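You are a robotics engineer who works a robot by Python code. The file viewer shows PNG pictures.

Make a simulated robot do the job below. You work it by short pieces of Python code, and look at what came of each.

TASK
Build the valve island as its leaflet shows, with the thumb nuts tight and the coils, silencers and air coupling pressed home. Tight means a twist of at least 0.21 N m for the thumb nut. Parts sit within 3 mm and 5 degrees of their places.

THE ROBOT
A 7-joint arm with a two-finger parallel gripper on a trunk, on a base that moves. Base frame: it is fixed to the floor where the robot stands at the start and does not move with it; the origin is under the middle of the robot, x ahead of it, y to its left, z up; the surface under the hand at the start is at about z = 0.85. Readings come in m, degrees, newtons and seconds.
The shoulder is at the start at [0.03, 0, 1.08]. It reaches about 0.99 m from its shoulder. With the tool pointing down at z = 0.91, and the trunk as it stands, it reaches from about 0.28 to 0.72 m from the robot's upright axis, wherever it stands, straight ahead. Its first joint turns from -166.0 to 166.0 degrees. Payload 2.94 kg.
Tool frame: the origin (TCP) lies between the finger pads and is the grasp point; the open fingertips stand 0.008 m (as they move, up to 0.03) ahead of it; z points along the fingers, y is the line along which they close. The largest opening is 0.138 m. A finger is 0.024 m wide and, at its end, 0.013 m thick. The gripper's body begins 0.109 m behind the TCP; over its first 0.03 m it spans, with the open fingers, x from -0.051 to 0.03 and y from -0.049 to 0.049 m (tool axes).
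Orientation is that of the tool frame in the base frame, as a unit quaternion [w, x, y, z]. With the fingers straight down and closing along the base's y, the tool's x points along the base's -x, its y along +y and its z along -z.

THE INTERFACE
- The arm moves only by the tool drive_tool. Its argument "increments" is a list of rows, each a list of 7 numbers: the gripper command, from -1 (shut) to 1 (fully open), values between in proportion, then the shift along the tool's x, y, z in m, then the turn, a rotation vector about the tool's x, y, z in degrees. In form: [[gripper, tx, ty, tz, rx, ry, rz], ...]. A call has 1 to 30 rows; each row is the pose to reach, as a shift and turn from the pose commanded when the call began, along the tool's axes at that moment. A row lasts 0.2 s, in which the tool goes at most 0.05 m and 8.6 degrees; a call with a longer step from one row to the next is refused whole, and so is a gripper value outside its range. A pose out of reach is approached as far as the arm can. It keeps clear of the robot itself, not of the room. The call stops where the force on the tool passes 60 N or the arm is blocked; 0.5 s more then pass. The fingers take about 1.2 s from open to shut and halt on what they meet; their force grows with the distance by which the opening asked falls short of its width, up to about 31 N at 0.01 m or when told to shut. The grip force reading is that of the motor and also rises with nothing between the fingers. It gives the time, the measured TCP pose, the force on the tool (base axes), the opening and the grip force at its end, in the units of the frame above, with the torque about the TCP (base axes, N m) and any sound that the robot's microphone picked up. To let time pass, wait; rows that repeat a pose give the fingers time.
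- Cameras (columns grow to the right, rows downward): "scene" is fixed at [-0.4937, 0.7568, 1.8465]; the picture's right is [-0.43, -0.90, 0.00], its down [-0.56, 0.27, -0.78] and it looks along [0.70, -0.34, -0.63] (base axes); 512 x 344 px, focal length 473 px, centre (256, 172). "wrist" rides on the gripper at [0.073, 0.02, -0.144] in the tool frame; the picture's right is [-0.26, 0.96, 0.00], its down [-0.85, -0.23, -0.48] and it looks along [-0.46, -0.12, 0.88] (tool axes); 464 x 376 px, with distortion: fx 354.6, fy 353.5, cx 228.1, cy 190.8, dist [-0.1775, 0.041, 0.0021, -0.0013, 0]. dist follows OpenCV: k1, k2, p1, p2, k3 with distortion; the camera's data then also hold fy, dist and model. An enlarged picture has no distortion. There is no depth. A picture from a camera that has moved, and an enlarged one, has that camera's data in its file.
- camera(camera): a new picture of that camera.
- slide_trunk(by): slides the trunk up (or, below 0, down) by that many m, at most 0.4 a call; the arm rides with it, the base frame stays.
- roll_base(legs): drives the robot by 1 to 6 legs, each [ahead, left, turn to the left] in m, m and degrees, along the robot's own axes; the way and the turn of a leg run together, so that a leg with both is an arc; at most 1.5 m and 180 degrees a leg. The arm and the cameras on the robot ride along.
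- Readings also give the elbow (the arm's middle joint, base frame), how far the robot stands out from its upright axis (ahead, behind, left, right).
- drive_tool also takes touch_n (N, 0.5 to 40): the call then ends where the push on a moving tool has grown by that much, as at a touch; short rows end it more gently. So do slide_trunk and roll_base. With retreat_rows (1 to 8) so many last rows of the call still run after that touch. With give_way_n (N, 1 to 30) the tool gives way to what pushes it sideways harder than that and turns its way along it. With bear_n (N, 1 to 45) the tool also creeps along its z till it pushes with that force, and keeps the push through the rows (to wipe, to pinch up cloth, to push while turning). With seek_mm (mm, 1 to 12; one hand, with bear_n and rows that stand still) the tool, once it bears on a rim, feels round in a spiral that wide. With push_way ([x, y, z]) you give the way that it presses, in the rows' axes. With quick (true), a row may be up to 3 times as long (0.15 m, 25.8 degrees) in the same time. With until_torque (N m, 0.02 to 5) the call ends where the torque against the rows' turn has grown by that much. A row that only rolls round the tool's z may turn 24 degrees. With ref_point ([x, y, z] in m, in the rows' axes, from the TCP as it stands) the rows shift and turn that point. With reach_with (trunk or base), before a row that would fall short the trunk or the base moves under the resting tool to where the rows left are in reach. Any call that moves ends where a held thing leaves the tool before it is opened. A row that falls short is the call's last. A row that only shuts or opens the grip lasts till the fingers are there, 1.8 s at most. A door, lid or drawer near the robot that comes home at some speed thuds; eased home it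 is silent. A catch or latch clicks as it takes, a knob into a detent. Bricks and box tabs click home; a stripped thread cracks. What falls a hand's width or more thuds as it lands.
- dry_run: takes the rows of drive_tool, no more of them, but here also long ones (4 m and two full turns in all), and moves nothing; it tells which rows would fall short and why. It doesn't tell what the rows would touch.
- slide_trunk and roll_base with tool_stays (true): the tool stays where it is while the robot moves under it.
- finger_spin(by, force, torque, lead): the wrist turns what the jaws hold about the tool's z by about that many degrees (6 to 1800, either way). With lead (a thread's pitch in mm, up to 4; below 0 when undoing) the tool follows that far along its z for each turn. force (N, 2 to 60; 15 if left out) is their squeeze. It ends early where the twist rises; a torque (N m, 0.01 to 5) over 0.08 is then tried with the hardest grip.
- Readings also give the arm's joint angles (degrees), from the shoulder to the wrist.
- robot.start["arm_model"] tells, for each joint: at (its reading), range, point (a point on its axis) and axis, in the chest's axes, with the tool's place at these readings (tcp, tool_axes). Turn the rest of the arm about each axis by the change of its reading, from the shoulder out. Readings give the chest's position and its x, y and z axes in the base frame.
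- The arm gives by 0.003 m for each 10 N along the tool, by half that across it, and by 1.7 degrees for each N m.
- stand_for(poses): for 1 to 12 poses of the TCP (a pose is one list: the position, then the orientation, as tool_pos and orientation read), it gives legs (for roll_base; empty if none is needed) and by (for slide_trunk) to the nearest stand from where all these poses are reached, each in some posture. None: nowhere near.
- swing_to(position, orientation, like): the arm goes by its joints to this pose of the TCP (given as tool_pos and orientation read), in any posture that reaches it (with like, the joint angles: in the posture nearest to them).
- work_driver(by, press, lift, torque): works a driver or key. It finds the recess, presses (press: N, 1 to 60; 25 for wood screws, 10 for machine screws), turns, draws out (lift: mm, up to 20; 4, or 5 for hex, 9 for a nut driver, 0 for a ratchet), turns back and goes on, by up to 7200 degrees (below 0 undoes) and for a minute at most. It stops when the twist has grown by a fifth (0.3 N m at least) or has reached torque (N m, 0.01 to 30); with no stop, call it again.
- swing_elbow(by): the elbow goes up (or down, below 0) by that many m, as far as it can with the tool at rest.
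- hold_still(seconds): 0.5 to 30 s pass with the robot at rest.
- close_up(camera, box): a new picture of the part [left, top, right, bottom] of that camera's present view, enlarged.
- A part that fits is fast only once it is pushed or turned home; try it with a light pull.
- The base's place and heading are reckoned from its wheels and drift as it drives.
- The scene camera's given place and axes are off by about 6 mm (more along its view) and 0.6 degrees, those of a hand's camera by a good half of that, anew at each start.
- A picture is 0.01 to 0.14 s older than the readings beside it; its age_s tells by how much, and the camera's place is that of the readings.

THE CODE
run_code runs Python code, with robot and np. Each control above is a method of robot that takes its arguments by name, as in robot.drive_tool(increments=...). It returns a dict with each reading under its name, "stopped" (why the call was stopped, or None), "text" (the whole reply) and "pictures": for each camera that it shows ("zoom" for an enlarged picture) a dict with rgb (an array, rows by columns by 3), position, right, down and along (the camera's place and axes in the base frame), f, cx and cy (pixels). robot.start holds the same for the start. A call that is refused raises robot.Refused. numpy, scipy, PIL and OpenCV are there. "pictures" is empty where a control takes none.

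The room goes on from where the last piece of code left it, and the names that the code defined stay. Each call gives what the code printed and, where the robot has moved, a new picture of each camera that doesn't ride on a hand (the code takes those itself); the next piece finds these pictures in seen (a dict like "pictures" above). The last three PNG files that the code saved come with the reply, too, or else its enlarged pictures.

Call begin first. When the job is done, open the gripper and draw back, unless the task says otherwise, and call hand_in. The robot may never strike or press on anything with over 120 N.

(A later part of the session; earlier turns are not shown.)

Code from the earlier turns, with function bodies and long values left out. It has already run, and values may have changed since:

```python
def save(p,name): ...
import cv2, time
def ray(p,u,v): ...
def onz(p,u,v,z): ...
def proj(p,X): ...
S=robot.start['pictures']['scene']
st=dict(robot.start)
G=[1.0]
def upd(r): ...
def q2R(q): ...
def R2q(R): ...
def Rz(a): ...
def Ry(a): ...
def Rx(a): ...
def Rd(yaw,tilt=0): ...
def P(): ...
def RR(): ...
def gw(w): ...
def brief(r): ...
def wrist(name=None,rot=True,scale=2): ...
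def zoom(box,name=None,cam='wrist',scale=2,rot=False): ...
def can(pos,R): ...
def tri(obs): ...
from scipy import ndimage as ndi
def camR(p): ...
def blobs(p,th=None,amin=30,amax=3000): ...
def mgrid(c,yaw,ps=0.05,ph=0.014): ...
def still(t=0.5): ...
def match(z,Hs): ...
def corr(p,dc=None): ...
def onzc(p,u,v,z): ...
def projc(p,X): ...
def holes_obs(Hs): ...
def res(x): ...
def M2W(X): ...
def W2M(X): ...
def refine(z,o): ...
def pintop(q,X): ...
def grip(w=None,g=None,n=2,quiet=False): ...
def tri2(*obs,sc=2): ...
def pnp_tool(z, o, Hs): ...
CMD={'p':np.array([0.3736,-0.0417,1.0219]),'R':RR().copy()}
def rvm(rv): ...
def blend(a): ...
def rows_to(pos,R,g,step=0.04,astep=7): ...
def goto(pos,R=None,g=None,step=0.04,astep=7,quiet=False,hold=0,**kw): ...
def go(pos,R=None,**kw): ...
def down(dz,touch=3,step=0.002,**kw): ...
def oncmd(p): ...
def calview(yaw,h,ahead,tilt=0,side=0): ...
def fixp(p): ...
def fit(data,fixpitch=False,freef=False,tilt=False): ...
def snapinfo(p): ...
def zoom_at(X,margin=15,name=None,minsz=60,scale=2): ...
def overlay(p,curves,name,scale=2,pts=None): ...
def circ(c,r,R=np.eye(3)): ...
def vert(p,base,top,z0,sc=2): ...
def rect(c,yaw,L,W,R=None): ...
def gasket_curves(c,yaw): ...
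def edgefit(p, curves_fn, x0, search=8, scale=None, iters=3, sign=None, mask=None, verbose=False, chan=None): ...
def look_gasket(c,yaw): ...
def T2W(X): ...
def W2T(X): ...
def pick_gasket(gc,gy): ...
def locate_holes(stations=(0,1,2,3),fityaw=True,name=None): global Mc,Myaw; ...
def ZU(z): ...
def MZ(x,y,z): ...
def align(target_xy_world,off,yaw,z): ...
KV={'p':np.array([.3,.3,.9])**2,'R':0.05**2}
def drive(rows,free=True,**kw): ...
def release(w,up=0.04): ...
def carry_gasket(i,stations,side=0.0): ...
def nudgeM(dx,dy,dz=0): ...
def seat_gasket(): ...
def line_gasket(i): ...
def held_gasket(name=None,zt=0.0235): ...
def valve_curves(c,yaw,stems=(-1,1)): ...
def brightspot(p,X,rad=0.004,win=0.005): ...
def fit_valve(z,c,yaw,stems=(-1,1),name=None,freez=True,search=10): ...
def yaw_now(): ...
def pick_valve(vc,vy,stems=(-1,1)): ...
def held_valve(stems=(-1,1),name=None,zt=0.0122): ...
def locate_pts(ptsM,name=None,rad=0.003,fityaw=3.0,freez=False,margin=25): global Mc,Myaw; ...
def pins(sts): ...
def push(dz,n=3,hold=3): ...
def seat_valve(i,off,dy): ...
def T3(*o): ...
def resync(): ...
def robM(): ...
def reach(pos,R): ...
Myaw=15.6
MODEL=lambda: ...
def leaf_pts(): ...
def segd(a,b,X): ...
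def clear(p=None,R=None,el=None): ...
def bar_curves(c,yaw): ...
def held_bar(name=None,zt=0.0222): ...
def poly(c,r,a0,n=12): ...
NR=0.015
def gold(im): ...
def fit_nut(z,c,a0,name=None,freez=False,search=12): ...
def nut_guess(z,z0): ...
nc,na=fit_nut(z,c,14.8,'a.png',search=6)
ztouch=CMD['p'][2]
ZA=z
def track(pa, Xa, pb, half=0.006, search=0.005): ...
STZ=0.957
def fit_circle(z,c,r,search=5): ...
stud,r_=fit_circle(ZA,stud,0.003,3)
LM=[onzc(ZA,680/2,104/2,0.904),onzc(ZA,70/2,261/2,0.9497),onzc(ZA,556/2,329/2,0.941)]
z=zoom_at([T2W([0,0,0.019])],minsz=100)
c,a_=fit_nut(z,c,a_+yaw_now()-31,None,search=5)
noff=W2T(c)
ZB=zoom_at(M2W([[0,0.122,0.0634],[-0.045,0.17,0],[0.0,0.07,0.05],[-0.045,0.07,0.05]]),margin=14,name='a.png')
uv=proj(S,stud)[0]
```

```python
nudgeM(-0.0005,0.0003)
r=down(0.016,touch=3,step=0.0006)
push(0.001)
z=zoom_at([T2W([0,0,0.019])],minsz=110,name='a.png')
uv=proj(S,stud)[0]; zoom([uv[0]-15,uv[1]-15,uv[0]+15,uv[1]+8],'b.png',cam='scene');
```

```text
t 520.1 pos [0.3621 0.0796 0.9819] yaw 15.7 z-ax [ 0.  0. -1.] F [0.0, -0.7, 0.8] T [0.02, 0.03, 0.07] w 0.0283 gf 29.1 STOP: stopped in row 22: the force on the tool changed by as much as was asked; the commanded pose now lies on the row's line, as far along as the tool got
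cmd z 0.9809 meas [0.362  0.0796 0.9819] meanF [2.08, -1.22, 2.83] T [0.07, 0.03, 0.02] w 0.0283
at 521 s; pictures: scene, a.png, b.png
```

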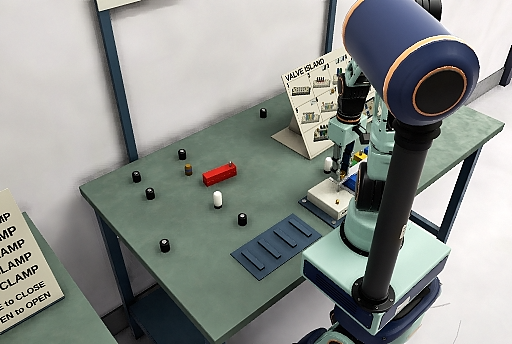

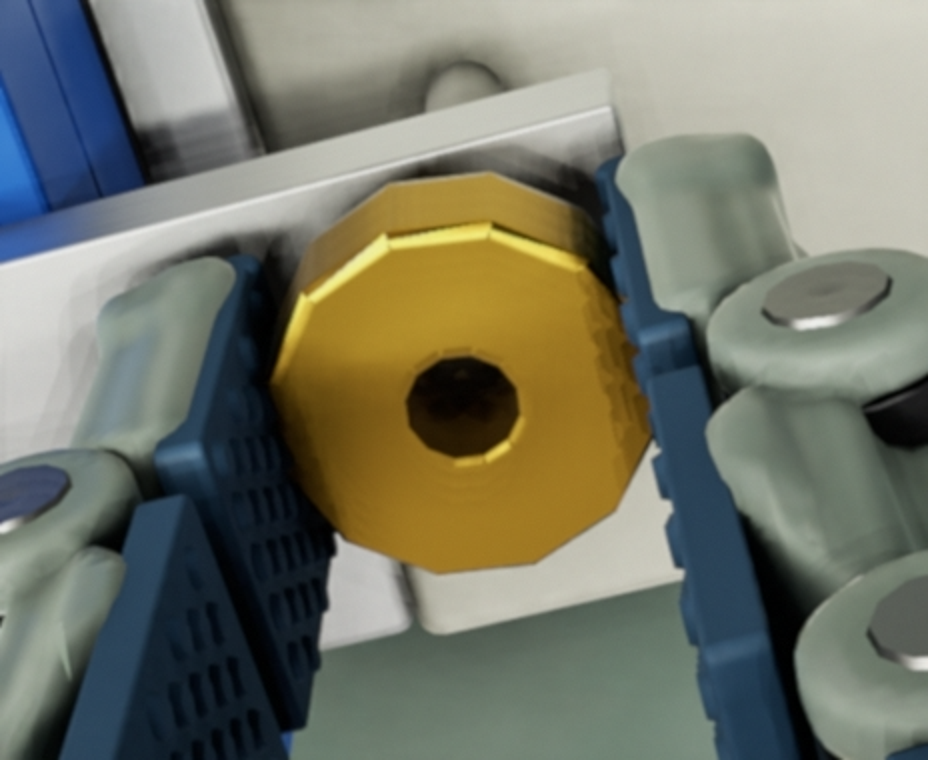

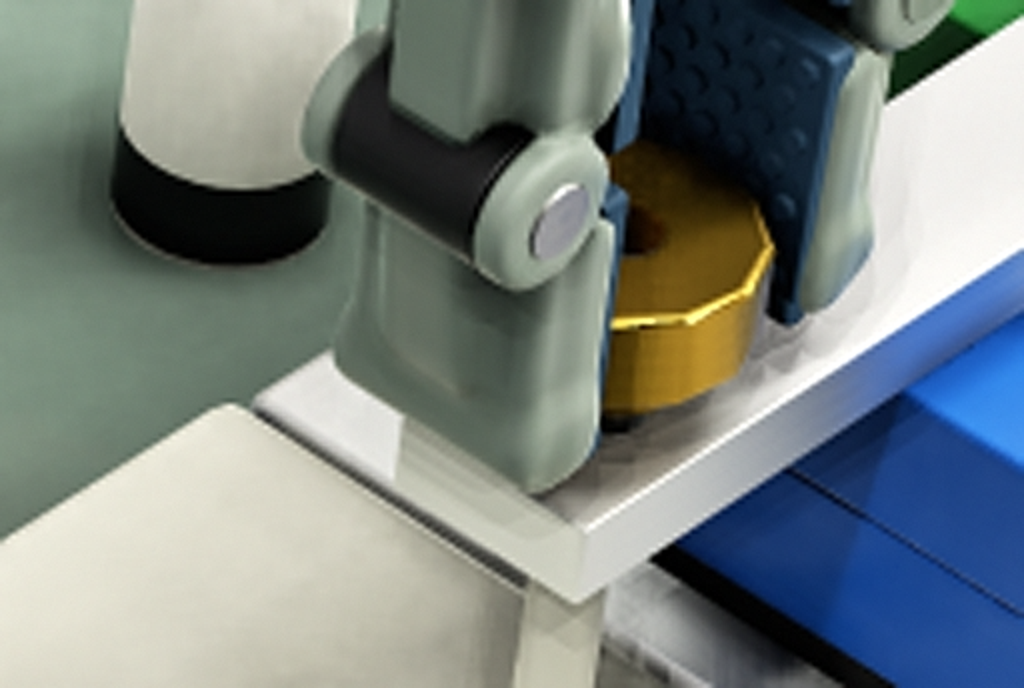

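```python
goto(CMD['p']+[0.0002,-0.0001,0],quiet=True)
def turn(ang,axis_t,lead=0.00125,step=10,**kw):
    n=int(np.ceil(abs(ang)/step)); ax=np.array([axis_t[0],axis_t[1],0.]); rows=[]
    for i in range(1,n+1):
        a_=ang*i/n; d=ax-Rz(a_)@ax; rows.append([G[0],float(d[0]),float(d[1]),float(lead*a_/360),0,0,float(a_)])
    rows+= [rows[-1]]*(2 if n<=28 else 0)
    r=drive(rows,free=False,**kw); brief(r); print('   meanF',r.get('mean force'),'J7',st['joint angles'][6],'cmd z %.4f'%CMD['p'][2]); return r
r=turn(85,noff,step=8,until_torque=0.12); 
r=turn(85,noff,step=8,until_torque=0.12); print(r['text'])
z=zoom_at([T2W([0,0,0.019])],minsz=110,name='a.png')
```

```text
t 524.4 pos [0.3619 0.0776 0.9824] yaw -69.2 z-ax [-0.0011 -0.0016 -1.    ] F [-4.1, -4.5, 3.5] T [0.01, -0.04, 0.02] w 0.0283 gf 29.4  
   meanF [-2.78, -4.67, 3.24] J7 50.1 cmd z 0.9806
t 527.1 pos [0.3615 0.0788 0.9819] yaw -154.0 z-ax [-0.0054 -0.0033 -1.    ] F [-6.1, 0.5, 4.8] T [0.0, 0.08, 0.05] w 0.0283 gf 29.8  
   meanF [-5.15, -0.41, 4.08] J7 133.2 cmd z 0.9803
time_s: 527.1
tool_pos: [0.3615, 0.0788, 0.9819]
orientation: [0.001, 0.974, 0.225, -0.003]
wrist_force: [-6.1, 0.5, 4.8]
mean force: [-5.15, -0.41, 4.08]
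wrist_torque: [0.0, 0.08, 0.05]
gripper_width: 0.0283
grasp_force: 29.8
joint angles: [31.7, 6.0, -4.4, 139.6, 0.4, 34.7, 133.2]
elbow: [0.1499, 0.1607, 1.523]
joints allow a turn about the tool's z of: [40.0, -310.0]
trunk travel left (down, up): [-0.388, 0.065]
robot x, y, heading: [0.0517, 0.1748, 15.8]
stands out: [0.369, 0.283, 0.283, 0.283]
chest position: [0.0541, 0.1741, 1.1669]
chest axes: [[0.9637, 0.2671, 0.0007], [-0.2671, 0.9637, -0.0002], [-0.0007, 0.0, 1.0]]
at 527 s; pictures: scene, a.png
```

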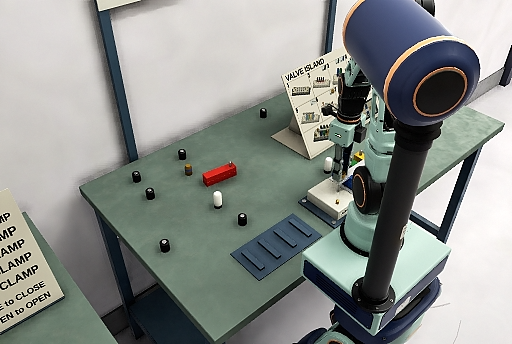

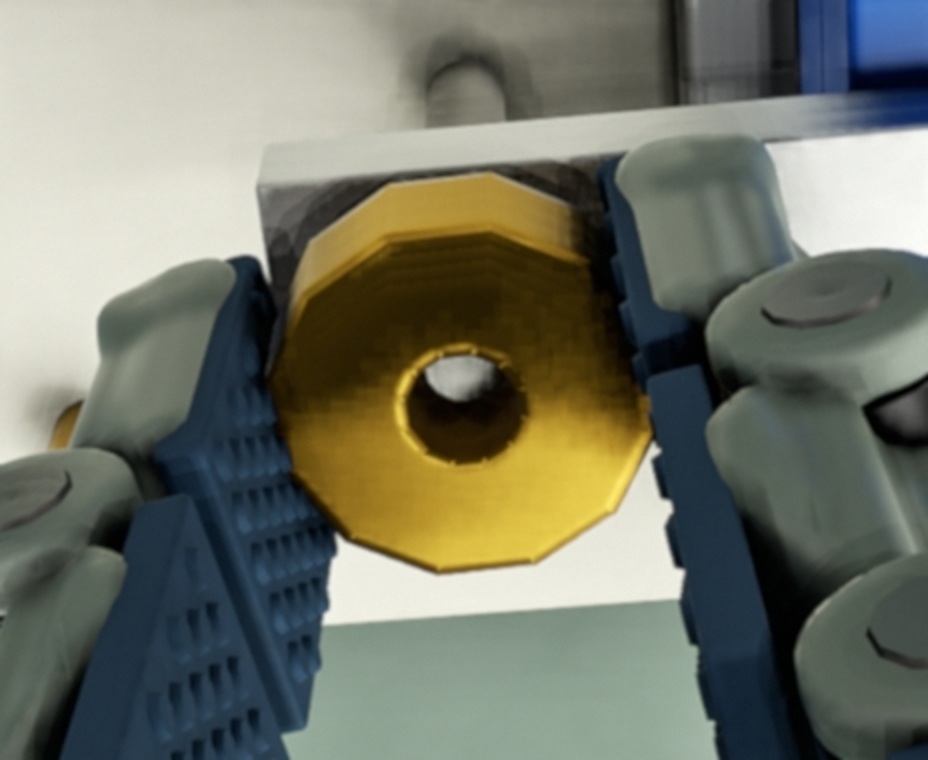

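```python
ntrue=np.array([-0.0006,-0.0007,0]); F=np.array(st['mean force'])
axis=CMD['p']+CMD['R']@ntrue+np.array([F[0],F[1],0])/6700; print(axis,stud)
zc=CMD['p'][2]+0.0008
grip(0.038,quiet=True)
go([axis[0],axis[1],zc],Rd(-70),quiet=True,astep=8); go([axis[0],axis[1],zc],Rd(Myaw),quiet=True,astep=8); still()
z=zoom_at([T2W([0,0,0.019])],minsz=110); c=nut_guess(z,CMD['p'][2]-0.0187); c,a_=fit_nut(z,c,10,'a.png',search=6,freez=True); print(W2T(c)*1000,c)
```

```text
[0.3624 0.0787 0.9803] [0.3632 0.0784 0.957 ]
fit [0.3638 0.0786 4.5011 0.9617] n 87 / 87 inl 71 med 0.53
[-1.3439 -0.4636 19.4337] [0.3638 0.0786 0.9617]
at 534 s; pictures: scene, a.png
```

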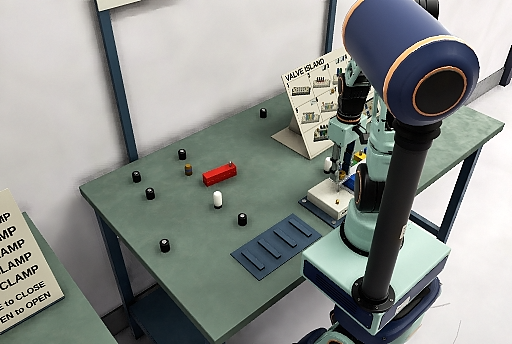

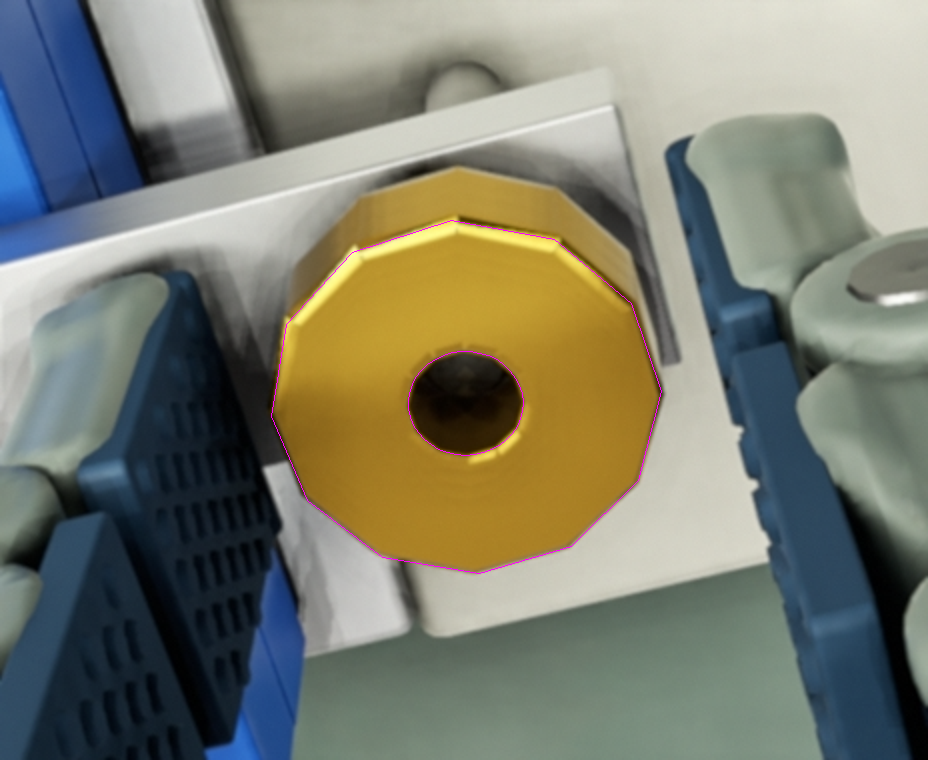

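```python
def spin(by,**kw):
    r=upd(robot.finger_spin(by=by,**kw)); print(r['text'])
    CMD['p']=P().copy(); CMD['R']=RR().copy(); KV['p'][:]=0.81; KV['R']=0.17**2; G[0]=gw(r['gripper_width']); return r
goto(T2W([-0.0004,-0.0002,0]),quiet=True)
p_before=CMD['p'].copy(); R_before=CMD['R'].copy()
r=spin(720,force=15,torque=0.06,lead=1.25)
z=zoom_at([T2W([0,0,0.019])],minsz=110,name='a.png')
uv=proj(S,stud)[0]; zoom([uv[0]-15,uv[1]-15,uv[0]+15,uv[1]+8],'b.png',cam='scene');
```

```text
time_s: 571.2
tool_pos: [0.3628, 0.079, 0.9789]
orientation: [0.002, 0.99, 0.138, -0.002]
wrist_force: [-0.4, 0.2, 0.8]
mean force: [-0.17, -0.02, -0.11]
wrist_torque: [0.06, 0.0, -0.01]
gripper_width: 0.044
grasp_force: 0.1
joint angles: [13.3, 6.9, -23.3, 139.8, 4.3, 34.1, 139.7]
elbow: [0.1597, 0.1733, 1.5226]
trunk travel left (down, up): [-0.388, 0.065]
robot x, y, heading: [0.0517, 0.1748, 15.8]
stands out: [0.368, 0.283, 0.283, 0.283]
chest position: [0.0547, 0.1741, 1.1669]
chest axes: [[0.9637, 0.267, 0.0], [-0.267, 0.9637, 0.0], [0.0, 0.0, 1.0]]
fingers rolled: 720.0
strokes: 5
at 571 s; pictures: scene, a.png, b.png
```

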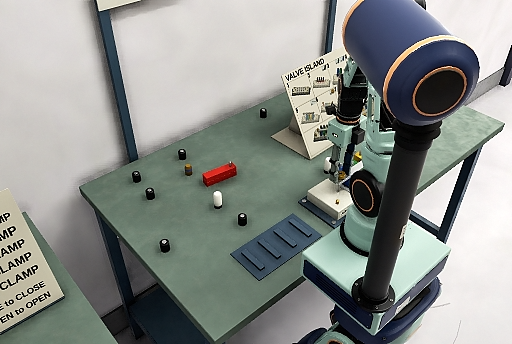

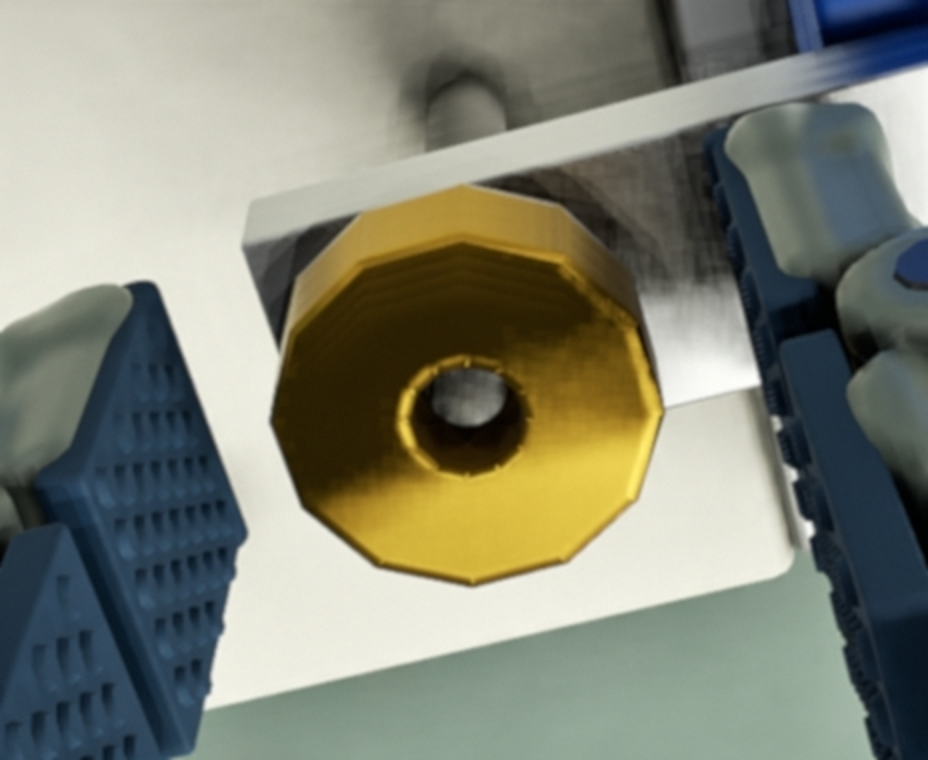

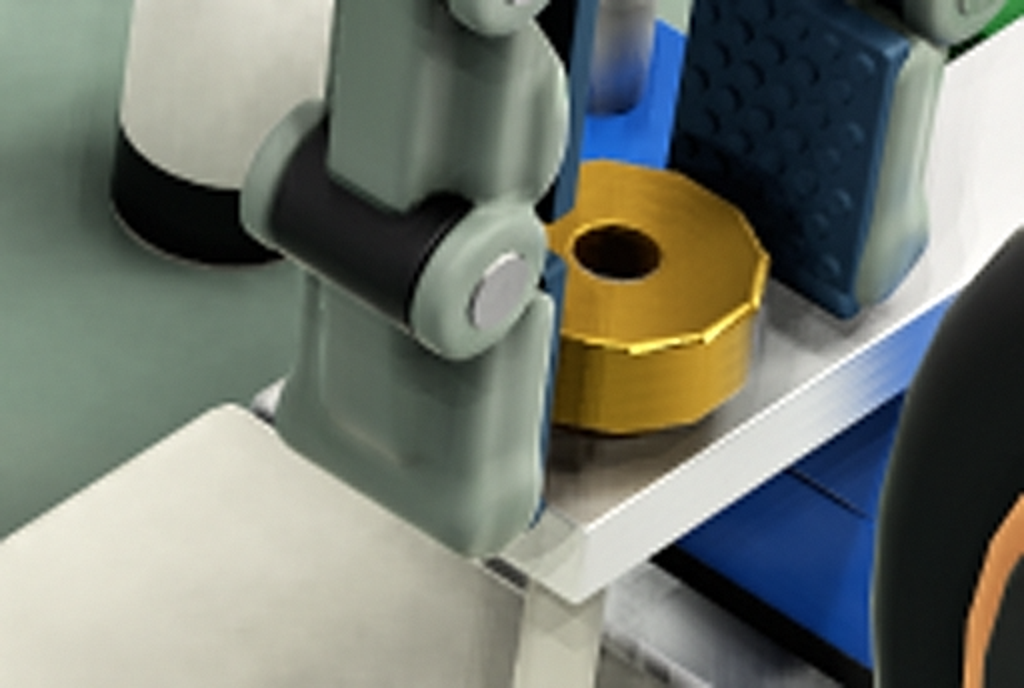

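```python
r=spin(720,force=15,torque=0.05,lead=1.25)
z=zoom_at([T2W([0,0,0.019])],minsz=110,name='a.png')
uv=proj(S,stud)[0]; zoom([uv[0]-15,uv[1]-15,uv[0]+15,uv[1]+8],'b.png',cam='scene');
```

```text
time_s: 616.3
tool_pos: [0.3612, 0.0789, 0.9754]
orientation: [-0.005, 0.991, 0.135, -0.004]
wrist_force: [0.5, 0.4, -0.7]
mean force: [-0.14, 0.23, -0.03]
wrist_torque: [0.01, 0.03, 0.01]
gripper_width: 0.0437
grasp_force: 0.1
joint angles: [6.5, 8.1, -31.2, 139.6, 7.9, 34.3, 136.0]
elbow: [0.1653, 0.1773, 1.5175]
trunk travel left (down, up): [-0.388, 0.066]
robot x, y, heading: [0.0517, 0.1748, 15.8]
stands out: [0.368, 0.283, 0.283, 0.283]
chest position: [0.0547, 0.1741, 1.1669]
chest axes: [[0.9637, 0.267, 0.0], [-0.267, 0.9637, 0.0], [0.0, 0.0, 1.0]]
fingers rolled: 720.0
strokes: 5
at 616 s; pictures: scene, a.png, b.png
```

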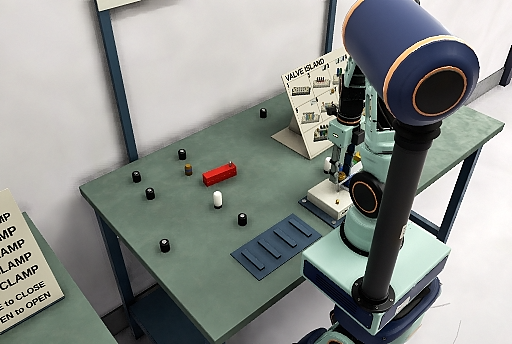

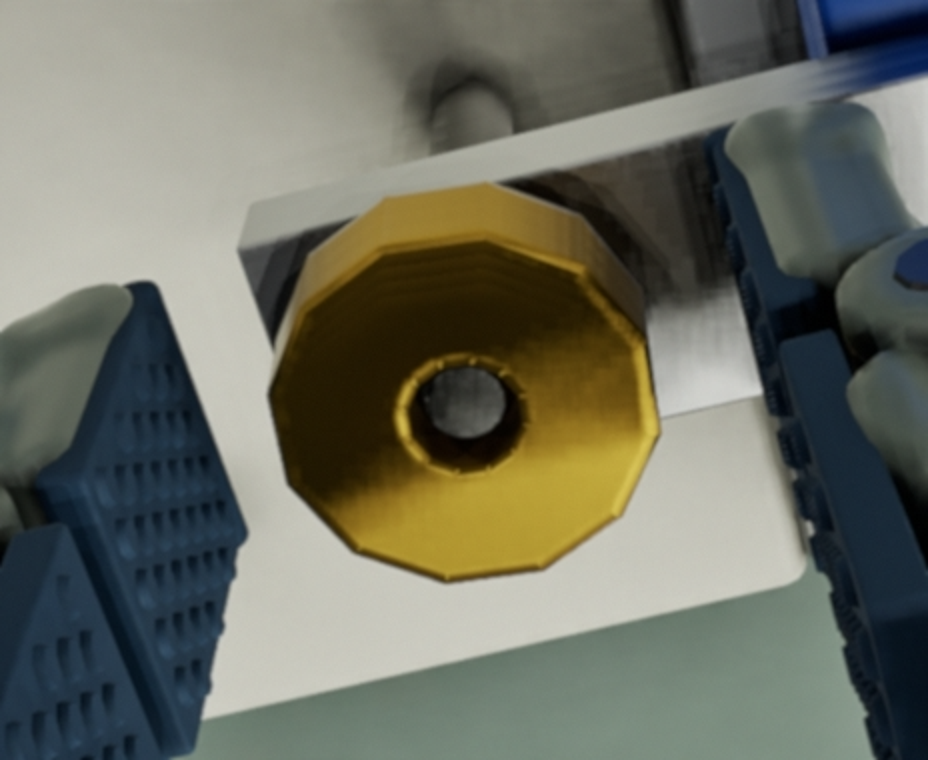

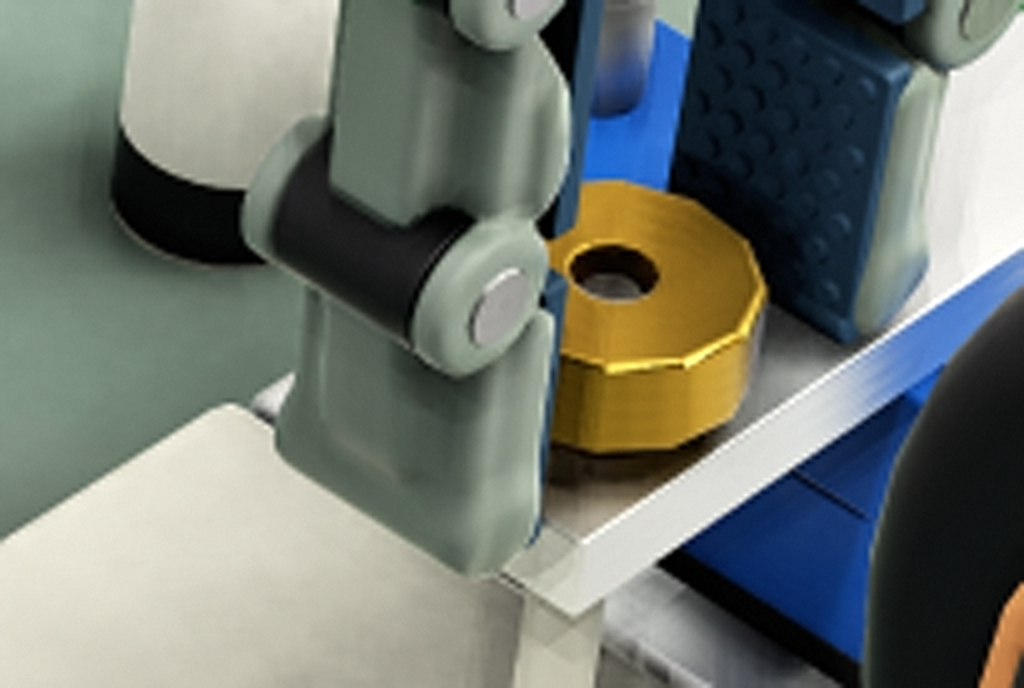

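```python
nutL_axis=CMD['p'].copy()
go(ZU(1.03),step=0.01,quiet=True); go(ZU(1.03),Rd(-70),quiet=True); go(MZ(-0.02,0.05,1.04),Rd(Myaw),g=1,quiet=True); go(MZ(-0.05,-0.04,1.03),Rd(Myaw,15),quiet=True); still()
zoom_at(M2W([[0,0.15,0.06],[0,-0.15,0.06],[-0.06,0,0]]),name='a.png',margin=5)
zoom_at(M2W([[0,-0.07,0.06],[0,-0.15,0.06],[-0.03,-0.1,0]]),name='b.png',margin=5)
uv=proj(S,stud)[0]; zoom([uv[0]-15,uv[1]-15,uv[0]+15,uv[1]+8],'c.png',cam='scene'); print(st['joint angles'])
```

```text
[29.1, 11.6, -44.8, 127.0, 32.7, 45.0, -96.8]
at 626 s; pictures: scene, a.png, b.png, c.png
```

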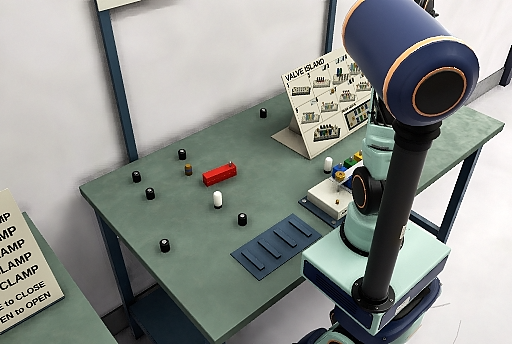

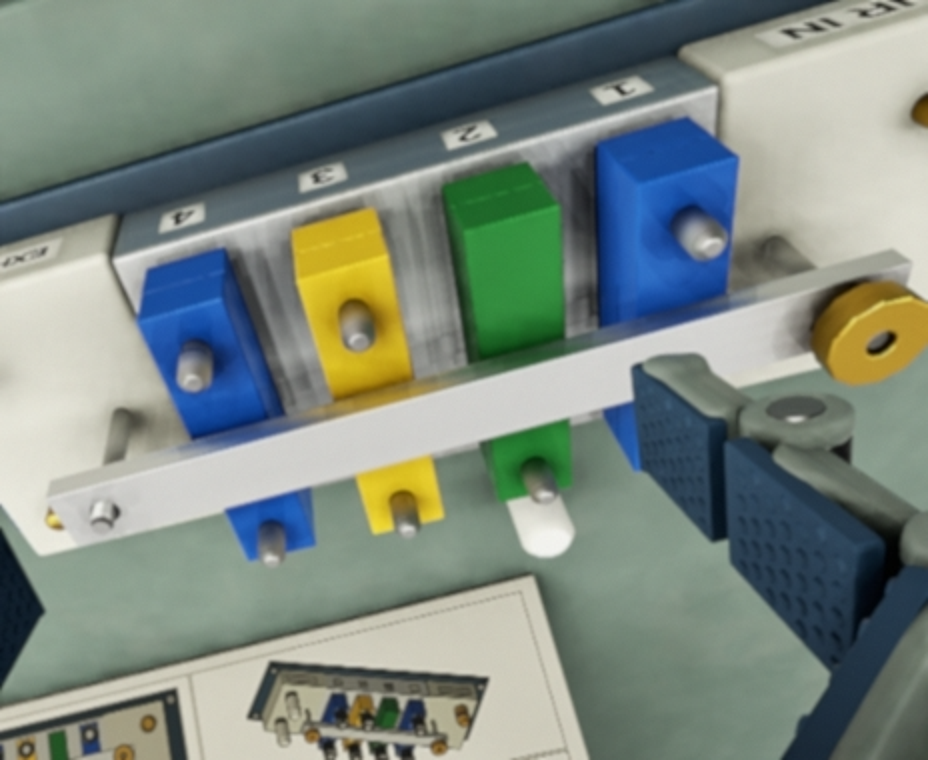

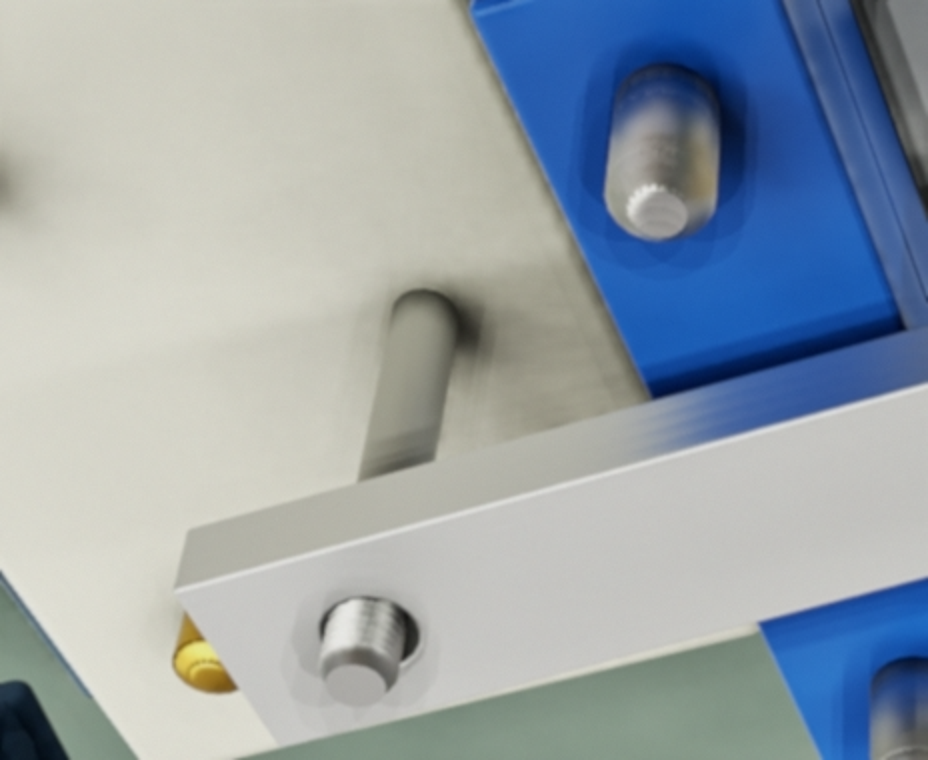

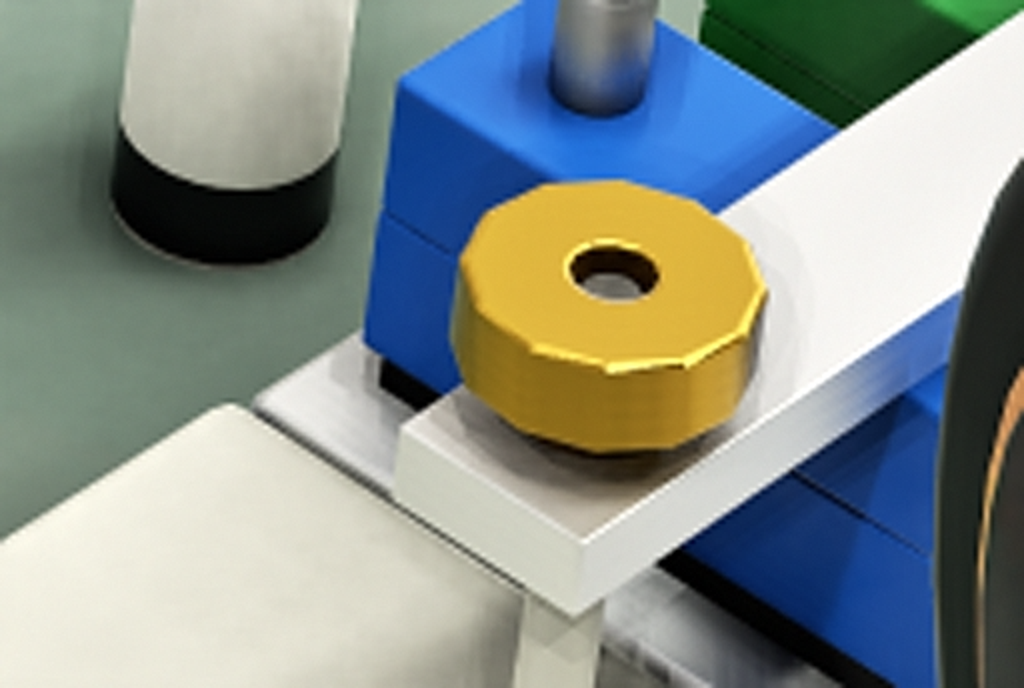

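```python
go(MZ(0,0.122,1.03),Rd(Myaw),g=gw(0.044),quiet=True)
r=upd(robot.swing_elbow(by=0.1)); print(st['joint angles'],st['elbow'],P()-CMD['p'])
def center_on_nut(guess,ztop,yaw,name=None):
    go([guess[0],guess[1],ztop+0.04],Rd(yaw),g=gw(0.044),quiet=True,astep=8); go(ZU(ztop+0.033),quiet=True,step=0.005); still()
    z=zoom_at([[guess[0],guess[1],ztop]],minsz=110)
    best=None
    for a0 in (0,10,20):
        c,a_=fit_nut(z,np.array([guess[0],guess[1],ztop]),a0,None,search=14); c,a_=fit_nut(z,c,a_,name,search=4); best=(c,a_); break
    c,a_=best; print('nut',c,a_,W2M(c),'in tool',W2T(c)*1000); return c,a_
c,a_=center_on_nut(nutL_axis,0.957,Myaw,'a.png')
```

```text
[3.4, -1.4, -32.2, 136.8, -1.4, 44.4, -34.7] [0.1069, 0.1691, 1.5292] [ 0.0004 -0.0007 -0.0001]
fit [ 0.3638  0.0783 -2.6313  0.957 ] n 86 / 87 inl 70 med 0.49
fit [ 0.3638  0.0783 -2.7792  0.957 ] n 85 / 87 inl 71 med 0.46
nut [0.3638 0.0783 0.957 ] -2.779194515093595 [0.0032 0.1207 0.0633] in tool [-2.1862 -1.2837 33.    ]
at 630 s; pictures: scene, a.png
```

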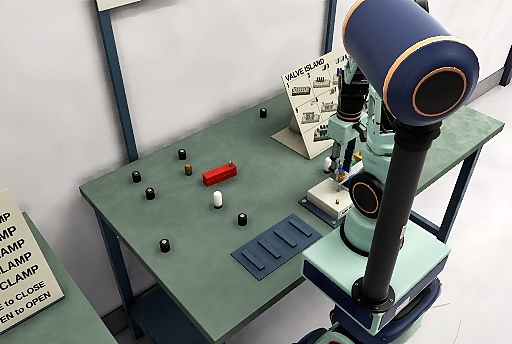

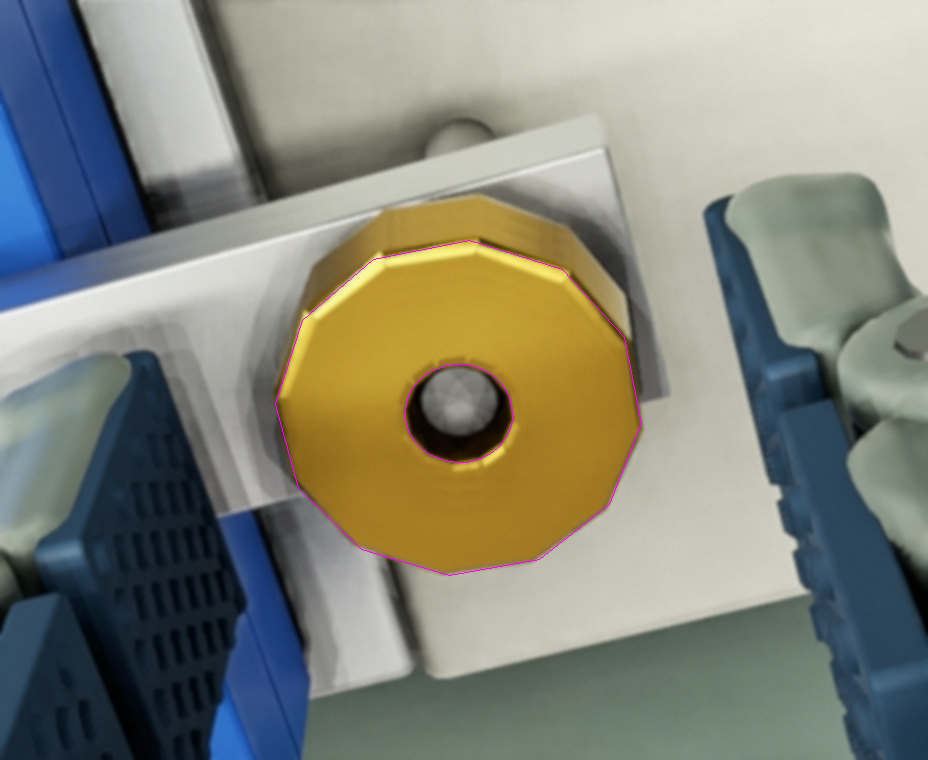

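```python
ax=c-Rz(yaw_now())@[0.0007,0,0]
go([ax[0],ax[1],0.977],quiet=True,step=0.004,touch_n=3)
r=spin(-400,force=15,lead=-1.25)
uv=proj(S,stud)[0]; zoom([uv[0]-15,uv[1]-15,uv[0]+15,uv[1]+8],'c.png',cam='scene');
```

```text
time_s: 662.6
tool_pos: [0.3611, 0.0784, 0.9765]
orientation: [0.0, -0.467, 0.884, -0.004]
wrist_force: [-0.1, 0.2, -0.2]
mean force: [0.07, 0.01, -0.09]
wrist_torque: [-0.04, -0.02, -0.01]
gripper_width: 0.0416
grasp_force: 0.0
joint angles: [17.7, 6.4, -18.8, 140.3, 3.1, 33.4, -79.2]
elbow: [0.157, 0.1653, 1.5224]
trunk travel left (down, up): [-0.388, 0.066]
robot x, y, heading: [0.0517, 0.1748, 15.8]
stands out: [0.323, 0.283, 0.283, 0.283]
chest position: [0.0554, 0.1746, 1.1665]
chest axes: [[0.9637, 0.267, 0.0], [-0.267, 0.9637, 0.0], [0.0, 0.0, 1.0]]
fingers rolled: -400.0
strokes: 4
at 663 s; pictures: scene, c.png
```

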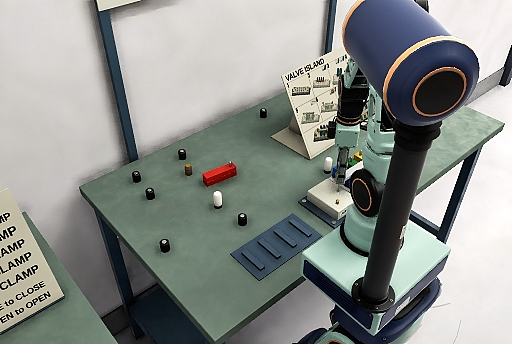

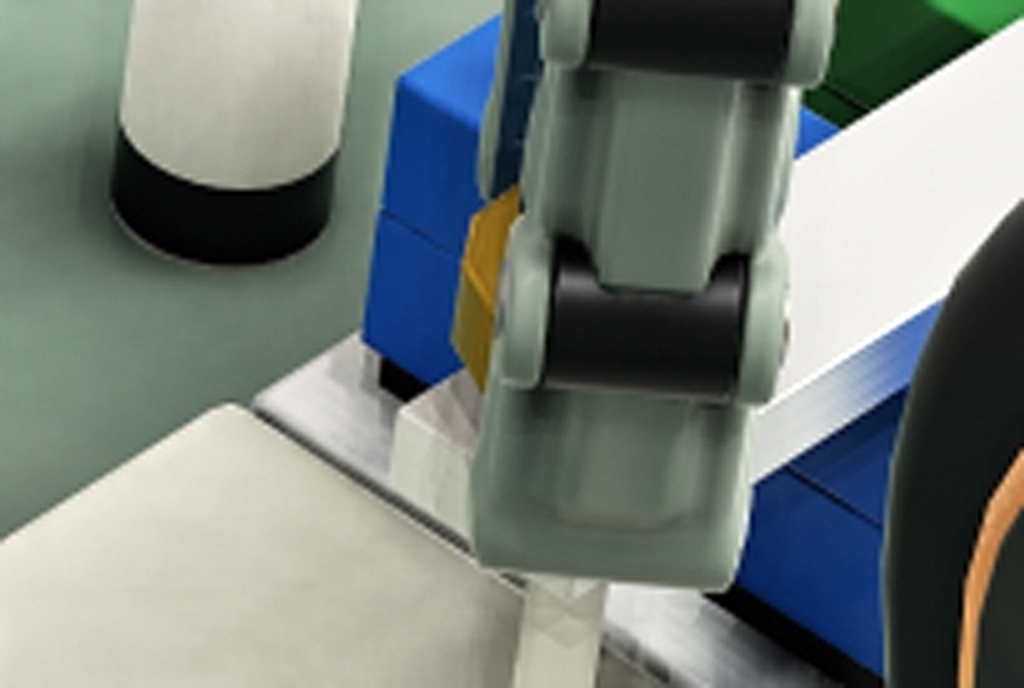

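```python
go(ZU(1.03),step=0.01,quiet=True); go(MZ(-0.02,0.05,1.04),Rd(Myaw),g=1,quiet=True); go(MZ(-0.05,-0.04,1.03),Rd(Myaw,15),quiet=True); still()
zoom_at(M2W([[0,0.15,0.06],[0,-0.15,0.06],[-0.06,0,0]]),name='a.png',margin=5)
zoom_at(M2W([[0,-0.07,0.06],[0,-0.15,0.06],[-0.03,-0.1,0]]),name='b.png',margin=5)
uv=proj(S,stud)[0]; zoom([uv[0]-15,uv[1]-15,uv[0]+15,uv[1]+8],'c.png',cam='scene'); print(st['joint angles'])
```

```text
[41.0, 9.6, -31.6, 127.2, 28.7, 43.5, -93.3]
at 668 s; pictures: scene, a.png, b.png, c.png
```

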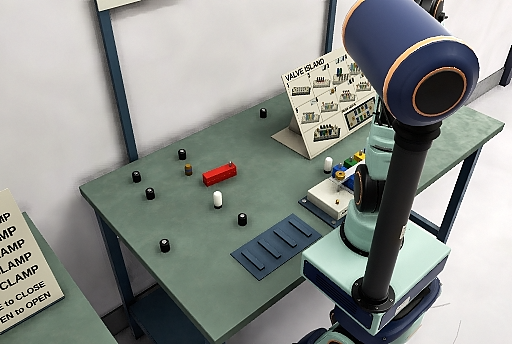

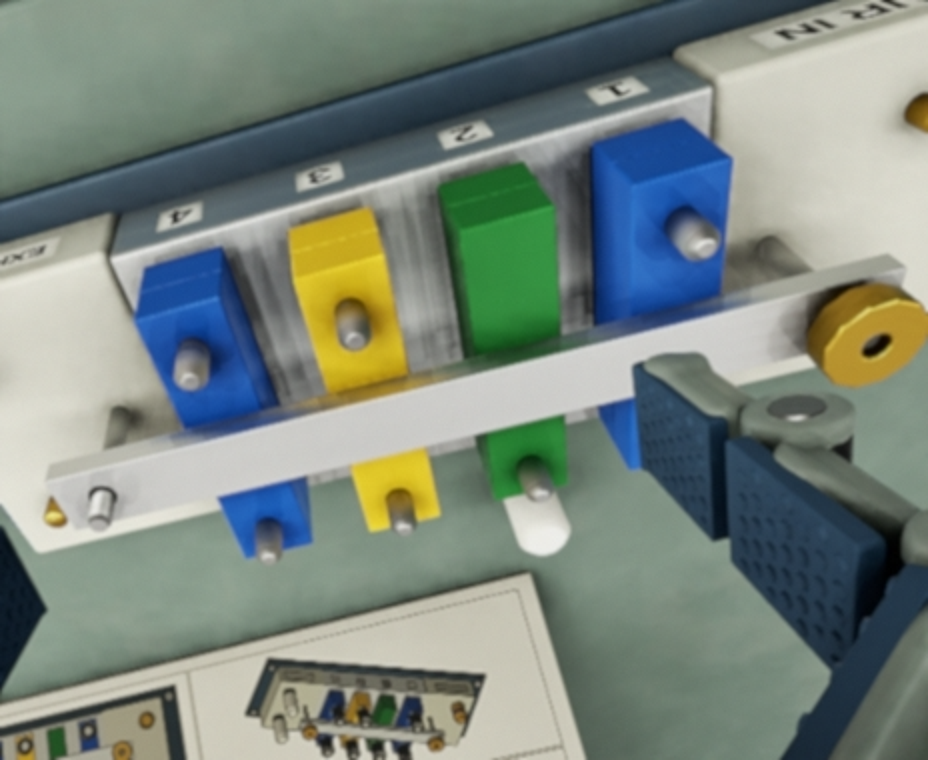

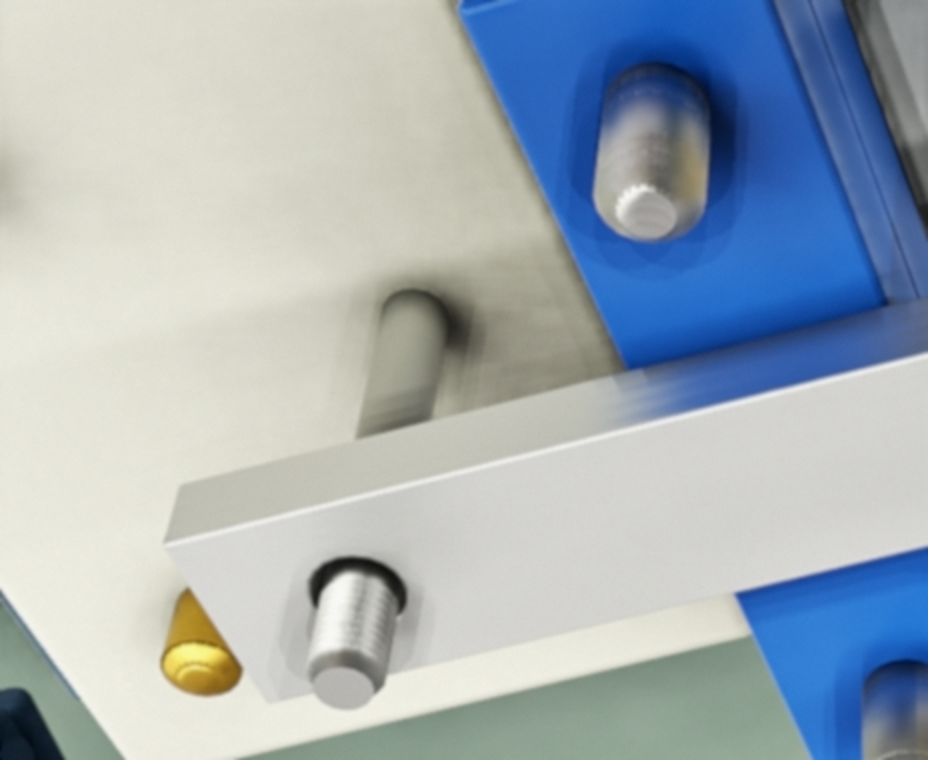

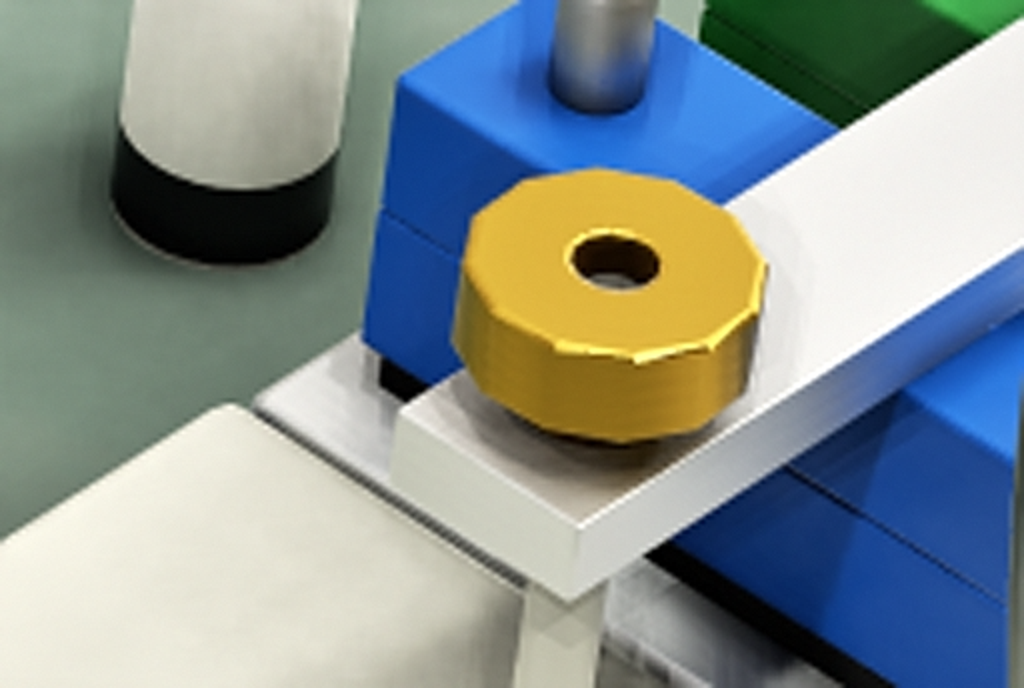

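```python
go(MZ(0.04,0.1,1.1),Rd(Myaw),quiet=True); go(MZ(0.08,0.296,1.12),Rd(Myaw),quiet=True); print(st['joint angles'],robM())
r=upd(robot.roll_base(legs=[[-0.03,0,0],[0,-0.35,0]])); brief(r); print(robM())
resync(); wrist('a.png')
zoom([350,100,512,260],'b.png',cam='scene');
```

```text
[2.5, -6.1, 2.8, 124.6, -0.2, 61.7, 0.1] (array([-0.2708,  0.2984]), np.float64(0.013889901294426465))
t 675.9 pos [ 0.454  -0.0703  1.1199] yaw 15.9 z-ax [-0.0012 -0.0062 -1.    ] F [0.2, 0.3, 0.0] T [0.0, -0.02, 0.0] w 0.1378 gf 0.1  
(array([-0.2987, -0.0483]), np.float64(-0.28611009870557425))
at 676 s; pictures: scene, a.png, b.png
```

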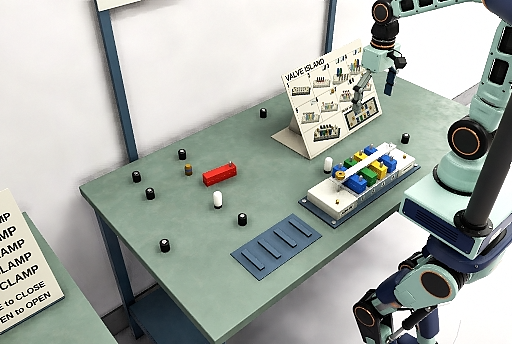

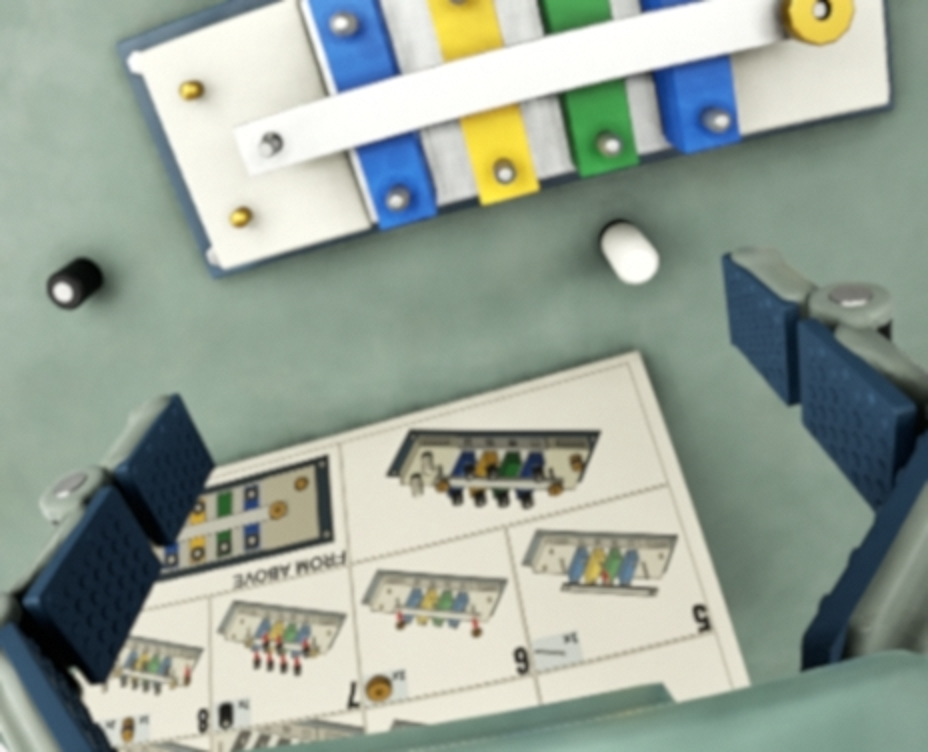

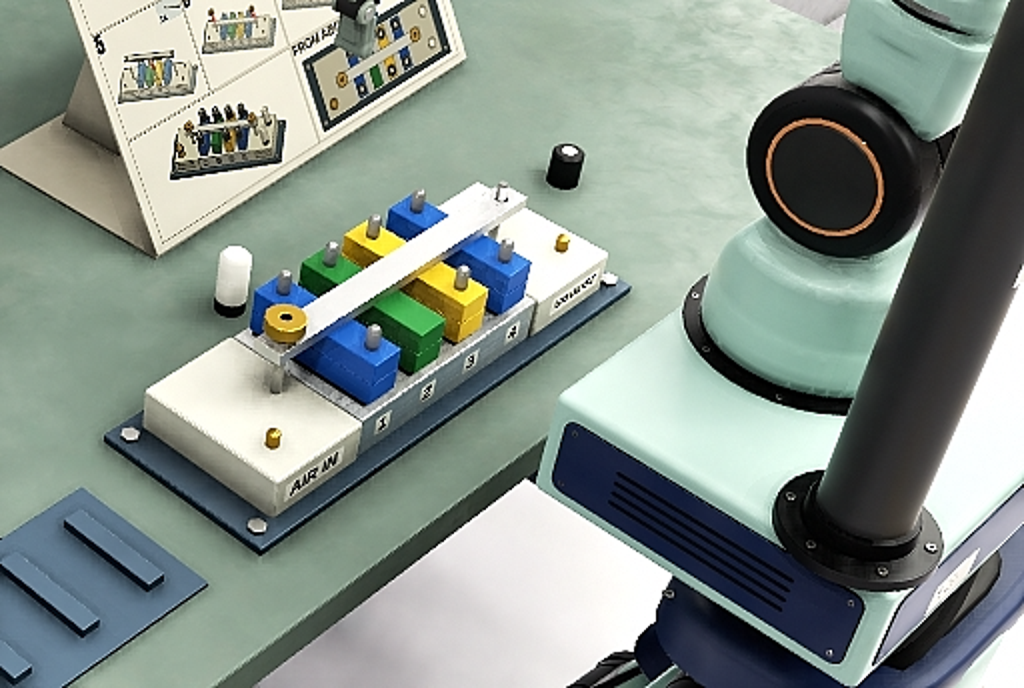

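```python
w=snapinfo(wrist())
print('stud R',W2M(onzc(w,272/2,147/2,0.957)),'nut L',W2M(onzc(w,822/2,10/2,0.959)),'c7',W2M(onzc(w,63/2,292/2,0.878)),'sil',W2M(onzc(w,636/2,264/2,0.905)),'leaf',W2M(onzc(w,637/2,351/2,0.853)))
print('leg foot',W2M(onz(S,437,243,0.0)),'rail',W2M(onz(S,443,231,0.15)))
r=upd(robot.roll_base(legs=[[0,-0.27,0]])); brief(r); print(robM())
resync()
go(MZ(0.1,-0.5,1.12),Rd(Myaw),quiet=True); go(MZ(0.3,-0.57,1.1),Rd(Myaw+50,10),quiet=True); still(); clear(); print(st['joint angles'])
LA=snapinfo(wrist('a.png'))
```

```text
stud R [ 0.0008 -0.1162  0.0633] nut L [0.0006 0.1261 0.0653] c7 [ 0.0498 -0.298  -0.0157] sil [0.1151 0.0365 0.0113] leaf [ 0.1948  0.0369 -0.0407]
leg foot [ 0.0105 -0.8346 -0.8937] rail [-0.0176 -0.7783 -0.7437]
t 679.2 pos [ 0.5274 -0.3261  1.1202] yaw 16.0 z-ax [-0.0014 -0.0042 -1.    ] F [0.5, 1.3, 0.4] T [0.0, 0.02, -0.02] w 0.1378 gf 0.1  
(array([-0.301 , -0.3081]), np.float64(-0.08611009870557496))
leaflet clearance (axis): forearm 0.341 hand 0.179 cam 0.302 elbowM [-0.038 -0.437] 1.416 wristM [ 0.269 -0.607] 1.368
[28.7, 41.4, 0.0, 62.2, 10.5, 74.8, -81.4]
at 684 s; pictures: scene, a.png
```

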